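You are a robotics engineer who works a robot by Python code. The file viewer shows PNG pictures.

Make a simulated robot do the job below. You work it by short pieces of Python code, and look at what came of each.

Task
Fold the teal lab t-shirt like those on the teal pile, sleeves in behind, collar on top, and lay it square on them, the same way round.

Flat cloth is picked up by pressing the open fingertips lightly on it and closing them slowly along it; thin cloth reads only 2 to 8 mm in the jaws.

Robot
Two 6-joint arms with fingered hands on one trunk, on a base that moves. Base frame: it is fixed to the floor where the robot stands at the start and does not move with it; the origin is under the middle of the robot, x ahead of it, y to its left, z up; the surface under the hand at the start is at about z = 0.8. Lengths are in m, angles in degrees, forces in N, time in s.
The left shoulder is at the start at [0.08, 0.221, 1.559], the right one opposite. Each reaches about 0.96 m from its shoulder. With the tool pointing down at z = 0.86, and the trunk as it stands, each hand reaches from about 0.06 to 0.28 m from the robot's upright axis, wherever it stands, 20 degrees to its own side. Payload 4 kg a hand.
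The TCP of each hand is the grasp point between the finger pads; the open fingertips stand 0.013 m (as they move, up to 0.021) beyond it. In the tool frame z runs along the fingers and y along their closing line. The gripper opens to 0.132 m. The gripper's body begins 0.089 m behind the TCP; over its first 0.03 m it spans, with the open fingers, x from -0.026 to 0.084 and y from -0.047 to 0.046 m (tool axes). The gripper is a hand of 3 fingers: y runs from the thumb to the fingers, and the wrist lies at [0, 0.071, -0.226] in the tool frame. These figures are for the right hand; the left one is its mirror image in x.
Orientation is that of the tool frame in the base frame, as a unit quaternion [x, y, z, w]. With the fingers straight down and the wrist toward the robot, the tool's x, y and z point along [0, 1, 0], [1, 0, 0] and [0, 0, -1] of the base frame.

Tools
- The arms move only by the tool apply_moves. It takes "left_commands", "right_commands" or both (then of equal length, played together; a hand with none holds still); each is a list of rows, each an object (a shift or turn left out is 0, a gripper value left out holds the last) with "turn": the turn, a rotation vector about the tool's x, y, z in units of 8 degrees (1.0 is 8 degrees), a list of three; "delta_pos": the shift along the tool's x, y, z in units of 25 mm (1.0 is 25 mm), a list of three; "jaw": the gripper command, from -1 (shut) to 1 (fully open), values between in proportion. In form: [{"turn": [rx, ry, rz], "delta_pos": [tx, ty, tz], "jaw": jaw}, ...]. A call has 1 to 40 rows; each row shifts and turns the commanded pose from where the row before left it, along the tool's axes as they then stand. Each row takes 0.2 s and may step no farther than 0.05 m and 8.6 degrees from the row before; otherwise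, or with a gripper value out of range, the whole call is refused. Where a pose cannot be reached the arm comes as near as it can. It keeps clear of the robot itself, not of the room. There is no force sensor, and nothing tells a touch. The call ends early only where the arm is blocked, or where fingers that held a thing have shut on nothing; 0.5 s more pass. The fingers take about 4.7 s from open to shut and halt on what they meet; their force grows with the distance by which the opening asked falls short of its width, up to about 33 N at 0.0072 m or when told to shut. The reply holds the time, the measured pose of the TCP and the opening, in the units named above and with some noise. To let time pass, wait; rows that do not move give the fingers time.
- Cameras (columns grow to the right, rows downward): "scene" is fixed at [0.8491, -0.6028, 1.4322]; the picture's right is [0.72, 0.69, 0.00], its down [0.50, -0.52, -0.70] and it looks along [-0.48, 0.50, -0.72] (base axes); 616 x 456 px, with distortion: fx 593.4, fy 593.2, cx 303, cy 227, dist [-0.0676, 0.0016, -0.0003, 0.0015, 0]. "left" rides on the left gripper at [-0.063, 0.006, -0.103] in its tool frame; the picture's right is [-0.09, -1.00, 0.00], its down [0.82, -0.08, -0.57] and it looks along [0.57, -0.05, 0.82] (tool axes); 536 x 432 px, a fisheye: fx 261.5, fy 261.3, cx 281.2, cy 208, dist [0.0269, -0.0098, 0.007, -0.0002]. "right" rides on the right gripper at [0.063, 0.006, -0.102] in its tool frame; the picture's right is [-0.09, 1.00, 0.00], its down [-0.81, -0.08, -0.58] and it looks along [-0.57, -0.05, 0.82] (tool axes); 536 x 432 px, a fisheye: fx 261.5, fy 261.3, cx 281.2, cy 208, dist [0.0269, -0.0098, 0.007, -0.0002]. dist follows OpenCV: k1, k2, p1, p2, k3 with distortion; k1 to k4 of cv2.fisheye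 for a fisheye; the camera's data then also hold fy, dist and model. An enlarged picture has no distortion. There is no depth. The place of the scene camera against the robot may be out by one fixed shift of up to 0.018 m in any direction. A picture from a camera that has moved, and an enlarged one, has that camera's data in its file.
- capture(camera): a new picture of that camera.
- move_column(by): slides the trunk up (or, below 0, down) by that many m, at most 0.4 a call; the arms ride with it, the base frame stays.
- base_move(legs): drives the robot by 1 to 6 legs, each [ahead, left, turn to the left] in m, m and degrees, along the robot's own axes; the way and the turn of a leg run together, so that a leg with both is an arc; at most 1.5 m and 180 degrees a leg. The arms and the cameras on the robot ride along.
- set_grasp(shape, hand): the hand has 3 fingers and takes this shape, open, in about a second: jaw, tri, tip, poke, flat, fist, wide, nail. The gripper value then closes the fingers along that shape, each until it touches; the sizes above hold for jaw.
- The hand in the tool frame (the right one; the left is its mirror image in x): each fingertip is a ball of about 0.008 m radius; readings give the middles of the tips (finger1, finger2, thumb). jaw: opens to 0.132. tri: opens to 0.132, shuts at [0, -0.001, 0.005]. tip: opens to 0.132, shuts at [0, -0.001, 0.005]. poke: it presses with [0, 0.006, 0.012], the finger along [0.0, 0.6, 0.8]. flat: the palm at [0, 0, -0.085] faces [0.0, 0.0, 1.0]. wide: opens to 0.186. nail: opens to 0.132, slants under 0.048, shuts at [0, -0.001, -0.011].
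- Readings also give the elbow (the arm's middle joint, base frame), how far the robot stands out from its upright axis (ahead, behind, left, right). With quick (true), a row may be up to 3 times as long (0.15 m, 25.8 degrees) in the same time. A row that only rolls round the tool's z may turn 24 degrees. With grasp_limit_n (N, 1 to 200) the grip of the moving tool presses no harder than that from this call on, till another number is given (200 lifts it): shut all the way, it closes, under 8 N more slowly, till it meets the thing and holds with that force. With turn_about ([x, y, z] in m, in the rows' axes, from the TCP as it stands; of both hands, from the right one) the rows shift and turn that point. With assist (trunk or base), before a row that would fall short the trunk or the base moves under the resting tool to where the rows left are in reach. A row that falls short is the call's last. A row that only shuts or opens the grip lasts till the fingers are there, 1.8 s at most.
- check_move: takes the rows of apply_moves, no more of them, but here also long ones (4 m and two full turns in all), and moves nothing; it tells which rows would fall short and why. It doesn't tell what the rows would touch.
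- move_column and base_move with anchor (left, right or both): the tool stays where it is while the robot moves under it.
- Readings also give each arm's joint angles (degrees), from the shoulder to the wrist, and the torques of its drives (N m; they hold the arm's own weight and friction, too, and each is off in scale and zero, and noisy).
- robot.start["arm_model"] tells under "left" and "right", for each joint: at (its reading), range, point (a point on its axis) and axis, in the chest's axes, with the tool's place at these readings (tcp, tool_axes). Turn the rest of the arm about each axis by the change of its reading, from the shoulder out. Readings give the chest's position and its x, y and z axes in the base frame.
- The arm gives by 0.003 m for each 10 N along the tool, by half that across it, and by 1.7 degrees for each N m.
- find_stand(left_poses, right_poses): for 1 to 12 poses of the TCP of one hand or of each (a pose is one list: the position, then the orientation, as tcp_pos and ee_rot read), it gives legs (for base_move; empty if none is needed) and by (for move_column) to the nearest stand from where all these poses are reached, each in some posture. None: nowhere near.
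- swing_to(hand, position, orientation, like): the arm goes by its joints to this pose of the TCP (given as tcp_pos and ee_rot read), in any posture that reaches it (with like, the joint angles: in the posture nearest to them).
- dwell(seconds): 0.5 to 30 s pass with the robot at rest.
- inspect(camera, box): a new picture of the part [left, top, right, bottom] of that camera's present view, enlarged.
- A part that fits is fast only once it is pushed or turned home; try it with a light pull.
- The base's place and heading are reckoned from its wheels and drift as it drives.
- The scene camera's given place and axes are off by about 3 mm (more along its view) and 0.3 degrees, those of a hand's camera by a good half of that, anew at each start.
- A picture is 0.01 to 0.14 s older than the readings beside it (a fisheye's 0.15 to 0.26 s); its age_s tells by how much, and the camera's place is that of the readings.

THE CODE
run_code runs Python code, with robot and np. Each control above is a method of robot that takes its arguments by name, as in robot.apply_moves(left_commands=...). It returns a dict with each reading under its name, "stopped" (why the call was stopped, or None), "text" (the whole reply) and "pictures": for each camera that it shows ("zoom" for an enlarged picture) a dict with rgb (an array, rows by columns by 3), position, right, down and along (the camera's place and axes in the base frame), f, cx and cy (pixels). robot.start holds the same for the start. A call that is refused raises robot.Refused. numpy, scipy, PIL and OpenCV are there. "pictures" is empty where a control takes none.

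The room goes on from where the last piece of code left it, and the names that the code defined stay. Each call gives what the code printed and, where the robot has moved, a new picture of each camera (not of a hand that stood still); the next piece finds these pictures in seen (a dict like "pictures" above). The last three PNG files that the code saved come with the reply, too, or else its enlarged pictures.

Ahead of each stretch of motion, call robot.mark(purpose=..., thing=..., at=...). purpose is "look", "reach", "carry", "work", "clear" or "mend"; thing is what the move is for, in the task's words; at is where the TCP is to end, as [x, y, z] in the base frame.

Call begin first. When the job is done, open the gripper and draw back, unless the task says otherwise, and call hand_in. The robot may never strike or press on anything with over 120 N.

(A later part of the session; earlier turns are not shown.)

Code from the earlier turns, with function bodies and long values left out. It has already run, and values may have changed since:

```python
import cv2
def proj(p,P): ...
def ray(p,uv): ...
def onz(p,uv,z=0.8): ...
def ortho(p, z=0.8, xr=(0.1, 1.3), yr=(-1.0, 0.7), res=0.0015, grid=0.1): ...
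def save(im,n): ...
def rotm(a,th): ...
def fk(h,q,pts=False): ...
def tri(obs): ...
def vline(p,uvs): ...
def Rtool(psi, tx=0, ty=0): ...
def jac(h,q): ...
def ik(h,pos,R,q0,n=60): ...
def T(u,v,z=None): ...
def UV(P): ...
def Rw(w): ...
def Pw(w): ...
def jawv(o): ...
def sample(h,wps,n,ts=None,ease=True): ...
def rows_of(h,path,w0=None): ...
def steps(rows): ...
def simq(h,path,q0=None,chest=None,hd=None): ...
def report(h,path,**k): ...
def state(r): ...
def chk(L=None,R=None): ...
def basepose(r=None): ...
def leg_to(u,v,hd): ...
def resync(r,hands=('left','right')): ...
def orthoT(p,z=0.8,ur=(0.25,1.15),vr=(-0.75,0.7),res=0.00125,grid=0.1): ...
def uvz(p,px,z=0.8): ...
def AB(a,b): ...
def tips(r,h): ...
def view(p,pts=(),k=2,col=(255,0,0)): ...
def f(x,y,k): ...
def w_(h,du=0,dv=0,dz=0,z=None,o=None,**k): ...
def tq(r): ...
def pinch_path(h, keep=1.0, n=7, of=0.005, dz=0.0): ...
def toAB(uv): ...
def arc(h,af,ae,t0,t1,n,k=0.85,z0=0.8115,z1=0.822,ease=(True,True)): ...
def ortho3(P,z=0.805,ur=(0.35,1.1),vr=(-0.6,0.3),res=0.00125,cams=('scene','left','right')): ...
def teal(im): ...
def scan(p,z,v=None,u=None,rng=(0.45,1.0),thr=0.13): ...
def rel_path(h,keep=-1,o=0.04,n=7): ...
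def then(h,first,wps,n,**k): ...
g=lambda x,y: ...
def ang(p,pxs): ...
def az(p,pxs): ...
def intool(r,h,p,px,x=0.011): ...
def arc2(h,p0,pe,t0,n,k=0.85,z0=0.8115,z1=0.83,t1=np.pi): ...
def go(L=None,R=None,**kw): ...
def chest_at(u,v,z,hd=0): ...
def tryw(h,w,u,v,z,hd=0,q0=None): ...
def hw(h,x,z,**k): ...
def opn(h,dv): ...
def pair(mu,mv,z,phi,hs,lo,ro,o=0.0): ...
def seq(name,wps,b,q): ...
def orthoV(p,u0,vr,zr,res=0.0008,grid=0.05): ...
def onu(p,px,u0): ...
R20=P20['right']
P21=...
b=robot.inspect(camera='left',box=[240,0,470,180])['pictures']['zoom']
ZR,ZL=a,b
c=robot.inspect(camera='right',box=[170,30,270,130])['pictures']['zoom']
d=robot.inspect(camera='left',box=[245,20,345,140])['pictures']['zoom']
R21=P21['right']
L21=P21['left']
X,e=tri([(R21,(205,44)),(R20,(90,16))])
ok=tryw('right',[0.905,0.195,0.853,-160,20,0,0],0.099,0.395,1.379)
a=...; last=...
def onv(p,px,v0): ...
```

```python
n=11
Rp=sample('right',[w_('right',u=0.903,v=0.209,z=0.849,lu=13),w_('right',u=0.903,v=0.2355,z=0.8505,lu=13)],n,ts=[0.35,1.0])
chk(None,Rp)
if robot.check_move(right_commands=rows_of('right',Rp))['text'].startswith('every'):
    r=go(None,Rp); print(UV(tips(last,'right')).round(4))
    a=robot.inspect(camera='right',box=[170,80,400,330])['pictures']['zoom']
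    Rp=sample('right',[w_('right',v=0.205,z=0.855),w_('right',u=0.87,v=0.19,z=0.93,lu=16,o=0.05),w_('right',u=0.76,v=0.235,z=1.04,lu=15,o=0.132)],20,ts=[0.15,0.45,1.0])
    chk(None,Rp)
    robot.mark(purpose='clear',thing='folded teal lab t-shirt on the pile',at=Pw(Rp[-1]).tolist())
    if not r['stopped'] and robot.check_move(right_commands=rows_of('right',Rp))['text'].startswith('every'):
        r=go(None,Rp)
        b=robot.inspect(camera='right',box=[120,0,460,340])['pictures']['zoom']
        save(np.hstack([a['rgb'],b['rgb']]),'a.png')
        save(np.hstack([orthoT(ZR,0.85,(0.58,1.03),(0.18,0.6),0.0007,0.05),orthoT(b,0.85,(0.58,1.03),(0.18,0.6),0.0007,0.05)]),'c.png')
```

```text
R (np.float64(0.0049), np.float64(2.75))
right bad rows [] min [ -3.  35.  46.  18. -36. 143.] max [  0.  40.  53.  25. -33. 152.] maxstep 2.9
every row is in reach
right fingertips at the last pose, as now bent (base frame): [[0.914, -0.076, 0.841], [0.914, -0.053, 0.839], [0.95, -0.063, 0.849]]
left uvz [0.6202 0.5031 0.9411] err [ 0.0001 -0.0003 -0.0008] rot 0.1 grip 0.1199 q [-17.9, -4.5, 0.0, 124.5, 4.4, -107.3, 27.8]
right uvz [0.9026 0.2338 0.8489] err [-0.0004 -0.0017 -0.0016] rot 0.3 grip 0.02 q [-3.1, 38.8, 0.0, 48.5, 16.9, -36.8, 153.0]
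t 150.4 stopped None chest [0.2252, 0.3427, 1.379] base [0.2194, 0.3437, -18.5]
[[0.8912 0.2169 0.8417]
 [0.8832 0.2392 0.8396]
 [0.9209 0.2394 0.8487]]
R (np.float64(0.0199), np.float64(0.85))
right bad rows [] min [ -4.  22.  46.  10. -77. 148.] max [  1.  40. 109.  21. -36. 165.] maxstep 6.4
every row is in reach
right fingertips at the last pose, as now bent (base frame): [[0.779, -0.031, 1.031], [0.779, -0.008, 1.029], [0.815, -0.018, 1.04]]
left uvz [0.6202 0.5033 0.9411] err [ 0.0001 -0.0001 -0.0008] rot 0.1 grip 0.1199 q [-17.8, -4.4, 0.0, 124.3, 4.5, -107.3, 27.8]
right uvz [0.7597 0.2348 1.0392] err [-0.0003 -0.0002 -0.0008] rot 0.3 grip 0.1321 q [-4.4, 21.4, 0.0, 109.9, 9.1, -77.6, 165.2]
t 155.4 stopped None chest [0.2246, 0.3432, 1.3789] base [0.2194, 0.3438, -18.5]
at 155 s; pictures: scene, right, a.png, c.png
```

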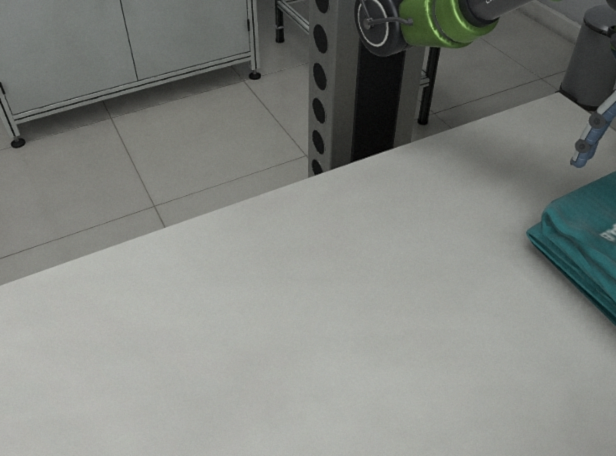

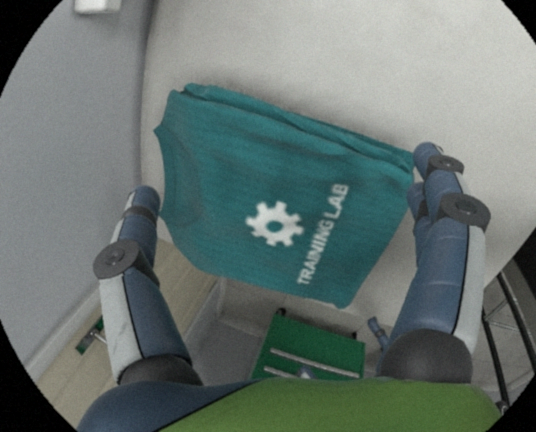

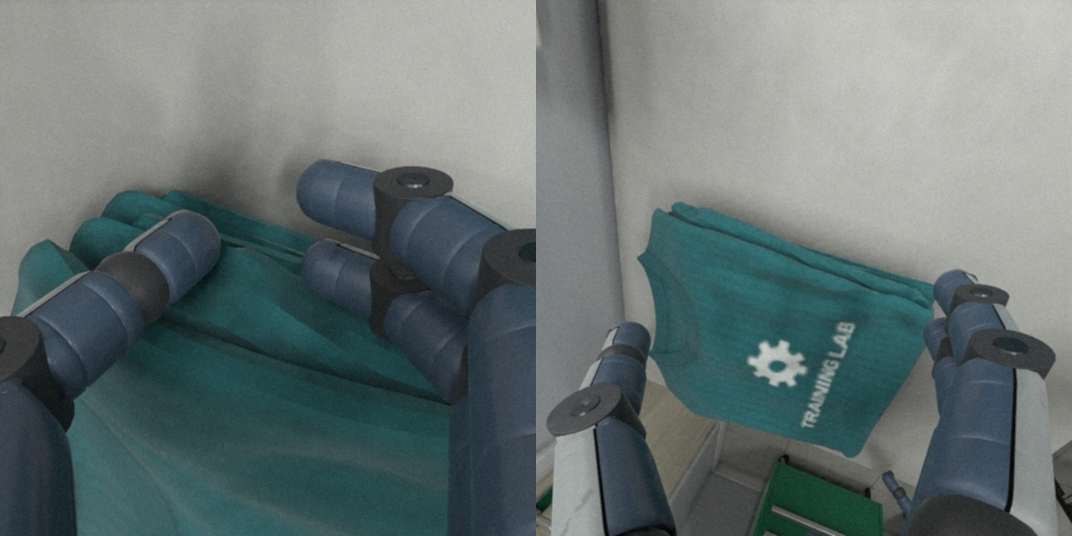

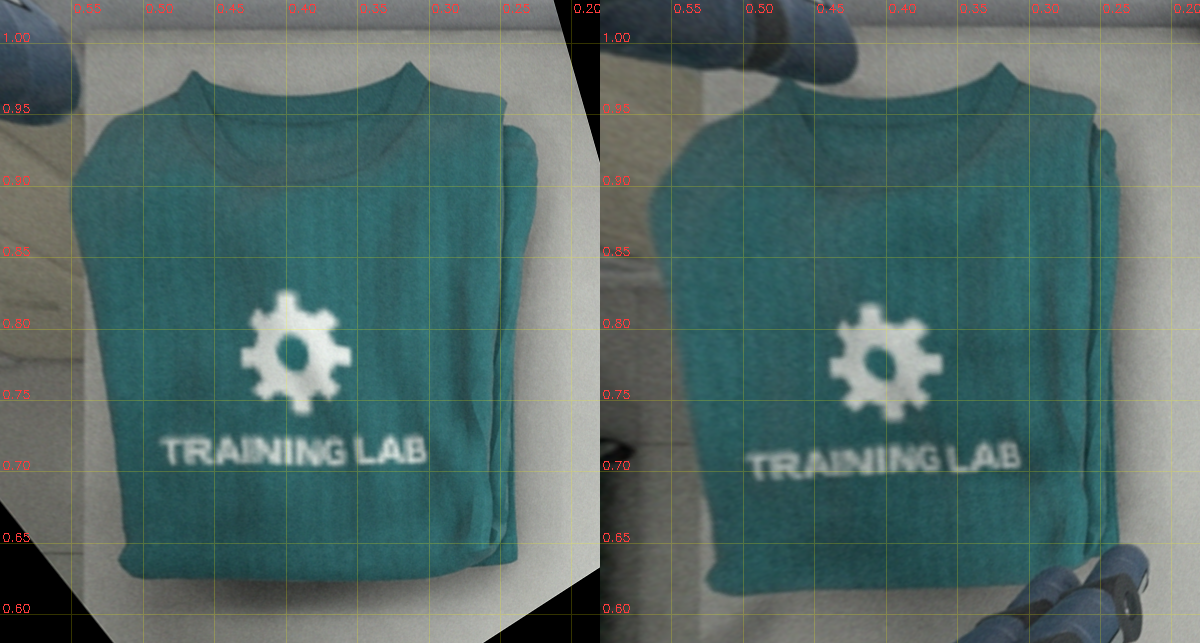

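```python
robot.mark(purpose='clear',thing='folded teal lab t-shirt on the pile',at=T(0.76,0.235,1.18).tolist())
last=robot.move_column(by=0.14); resync(last); state(last)
b=robot.inspect(camera='left',box=[240,0,470,180])['pictures']['zoom']
a=robot.inspect(camera='right',box=[160,30,400,270])['pictures']['zoom']
c=robot.inspect(camera='scene',box=[476,150,616,330])['pictures']['zoom']
save(np.hstack([orthoT(ZL,0.855,(0.58,1.03),(0.18,0.6),0.0008,0.05),orthoT(b,0.855,(0.58,1.03),(0.18,0.6),0.0008,0.05),orthoT(a,0.852,(0.58,1.03),(0.18,0.6),0.0008,0.05)]),'c.png')
save(np.hstack([a['rgb'][:456],c['rgb']]),'a.png')
```

```text
left uvz [0.6204 0.5037 1.0806] err [0. 0. 0.] rot 0.0 grip 0.1199 q [-17.8, -4.4, 0.0, 124.3, 4.5, -107.3, 27.7]
right uvz [0.7596 0.2342 1.1781] err [0. 0. 0.] rot 0.0 grip 0.1321 q [-4.3, 21.4, 0.0, 109.8, 9.2, -77.6, 165.1]
t 157.6 stopped None chest [0.2245, 0.3432, 1.5186] base [0.2194, 0.3438, -18.5]
at 158 s; pictures: scene, right, left, c.png, a.png
```

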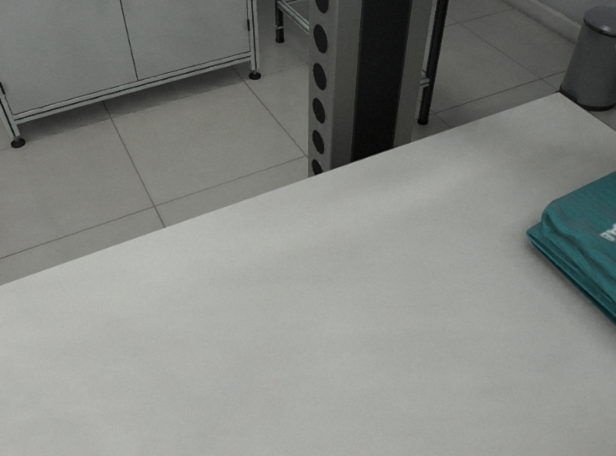

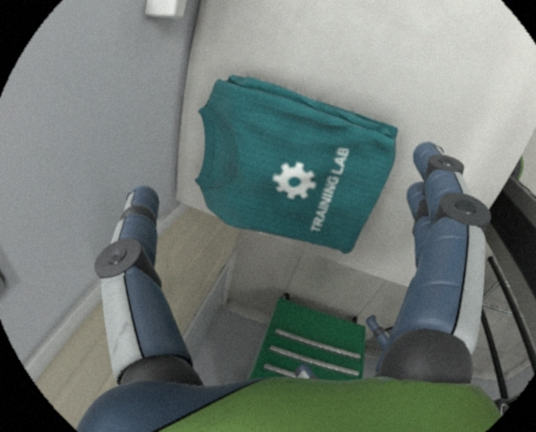

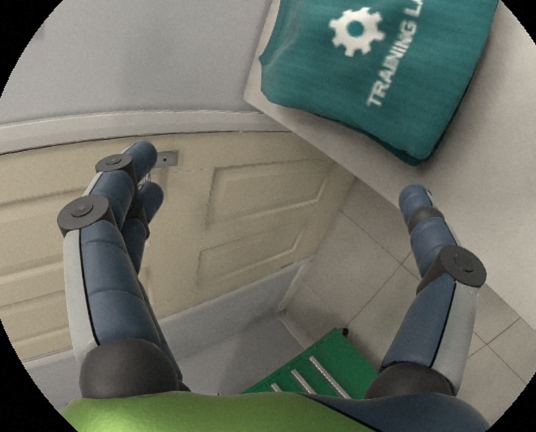

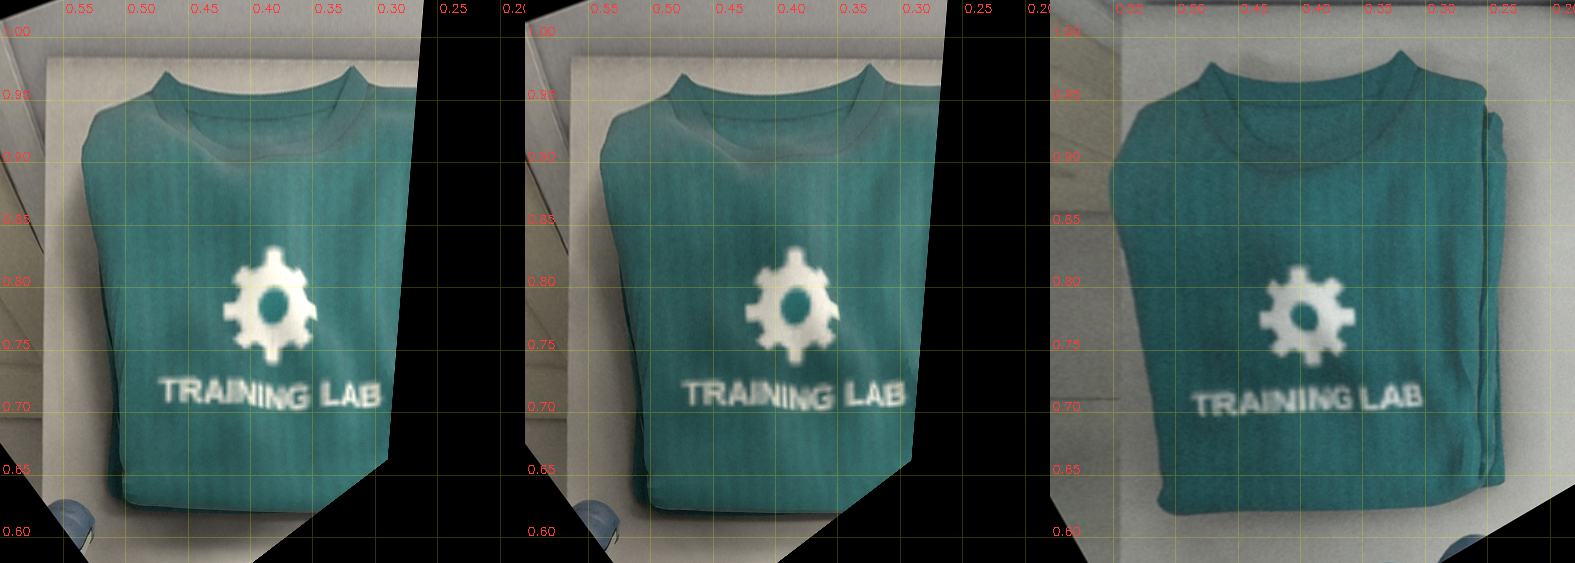

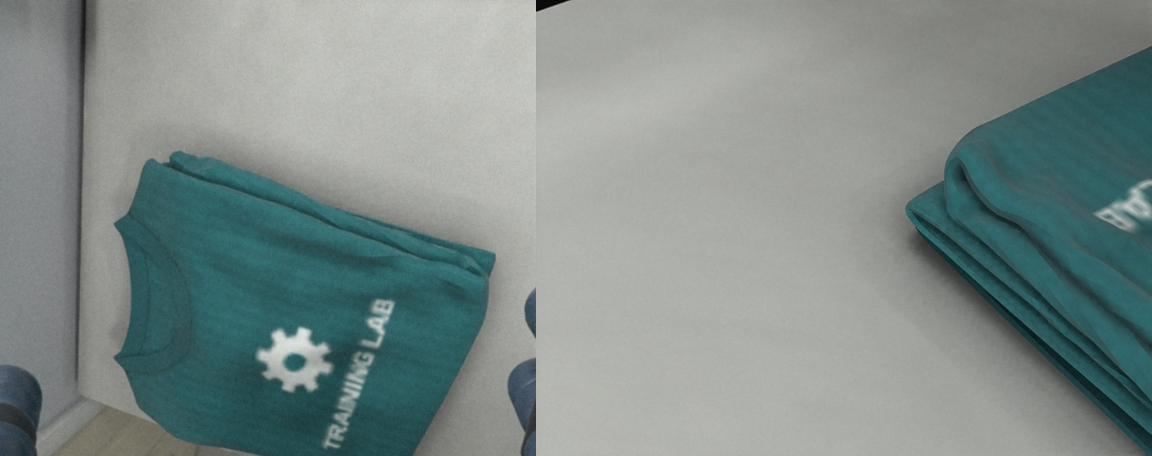

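```python
from scipy.ndimage import gaussian_filter
def avg(cam,box,n=4):
    ps=[robot.inspect(camera=cam,box=box)['pictures']['zoom'] for _ in range(n)]
    p=dict(ps[0]); p['rgb']=np.mean([q_['rgb'] for q_ in ps],0).astype(np.uint8); return p
A=avg('right',[185,65,400,260],2); B=avg('left',[245,0,500,170],2)
A2=avg('right',[185,140,300,255],2); B2=avg('left',[245,0,365,130],2)
def hp(p,z):
    g=orthoT(p,z,(0.6,1.0),(0.22,0.56),0.001,0).astype(float)[...,1]; g=np.log(g+5); return gaussian_filter(g,1.3)-gaussian_filter(g,7)
zs_=np.arange(0.835,0.90,0.0015); C=[]
for z in zs_:
    x,y=hp(A,z),hp(B,z); f_=lambda t:gaussian_filter(t,9)
    C.append(f_(x*y)/np.sqrt(f_(x*x)*f_(y*y)+1e-12))
C=np.array(C); Z=zs_[C.argmax(0)]; M=C.max(0)
for u in (0.96,0.93,0.90,0.87,0.84,0.80,0.76,0.72,0.68,0.65):
    i=int(round((1.0-u)/0.001)); print(u,' '.join((f'{(Z[i,j]-0.836)*1000:4.0f}' if M[i,j]>0.55 else '   .') for j in range(40,300,25)))
def enh(p):
    im=p['rgb'].astype(float); g=im[...,1]; m=teal(p['rgb'])>0.13; lo,hi=np.percentile(g[m],[1,99]); return np.clip((g-lo)/(hi-lo)*220+15,0,255).astype(np.uint8)
save(np.hstack([enh(A2),enh(B2)]),'a.png'); save(np.hstack([A2['rgb'],B2['rgb']]),'b.png')
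```

```text
0.96   11    9   11    9    8    8    8    8    .    9   14
0.93   14    .    .    .    .    .    .    .   26    .    .
0.9   27    .    .    .    .    .    .    .   30    .    .
0.87   38   44    .   36    .    .    .   29   29   32   45
0.84   35   44   39   35   39   41    .   26   29   30   39
0.8   30    .   35   30   33   38   30   29   27   26   33
0.76   29    .   32   30   29   29   30   29   26   27   27
0.72   26    .   35   33   32   24   21   27   24   26    .
0.68   15    .   33   32   29   26   20   23   23    .    .
0.65   11    .    .    .    .    .    .    .    .    .    .
at 158 s; pictures: a.png, b.png
```

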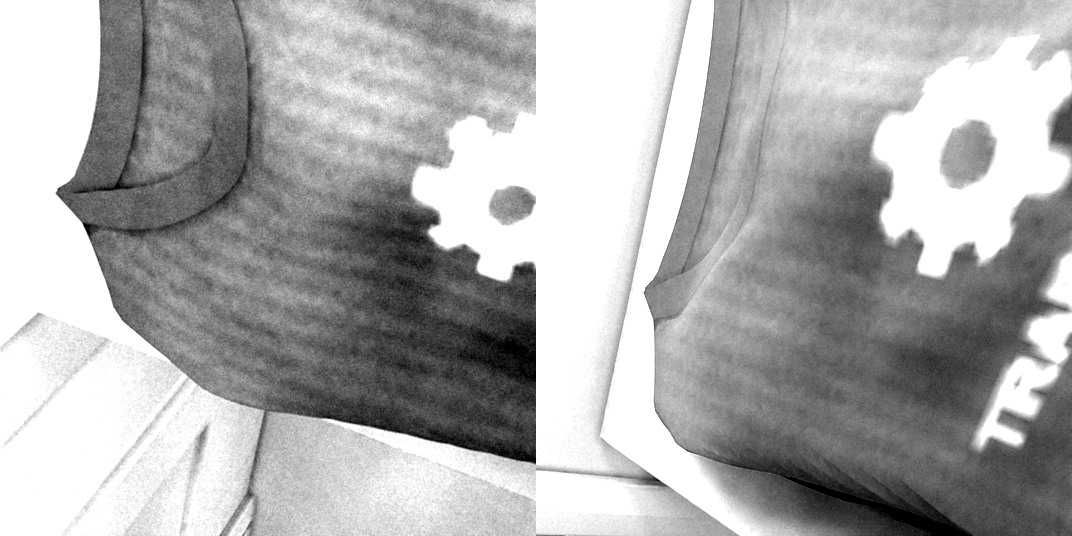

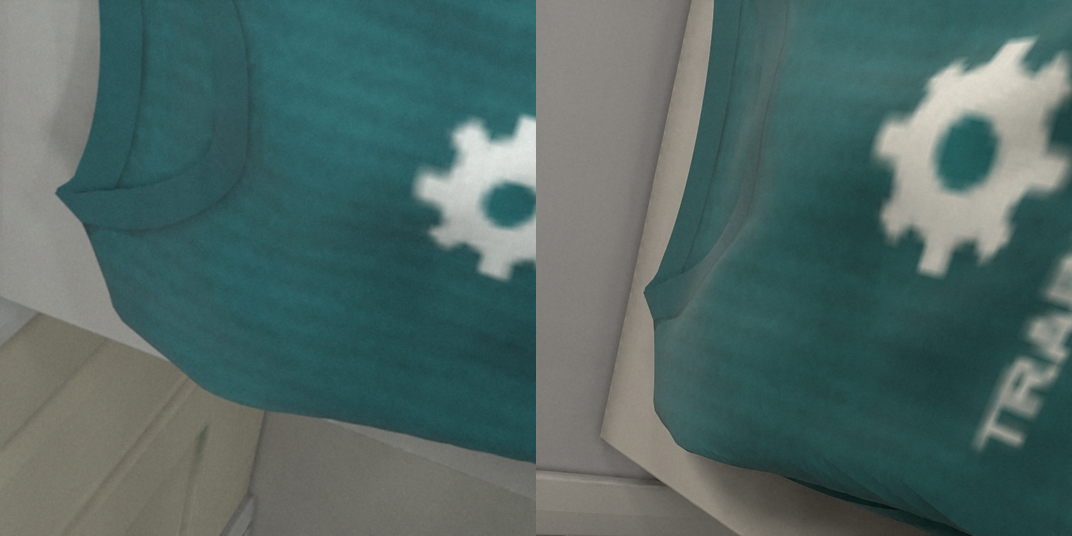

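Request:
hand_in()

```text
Handed in.
```

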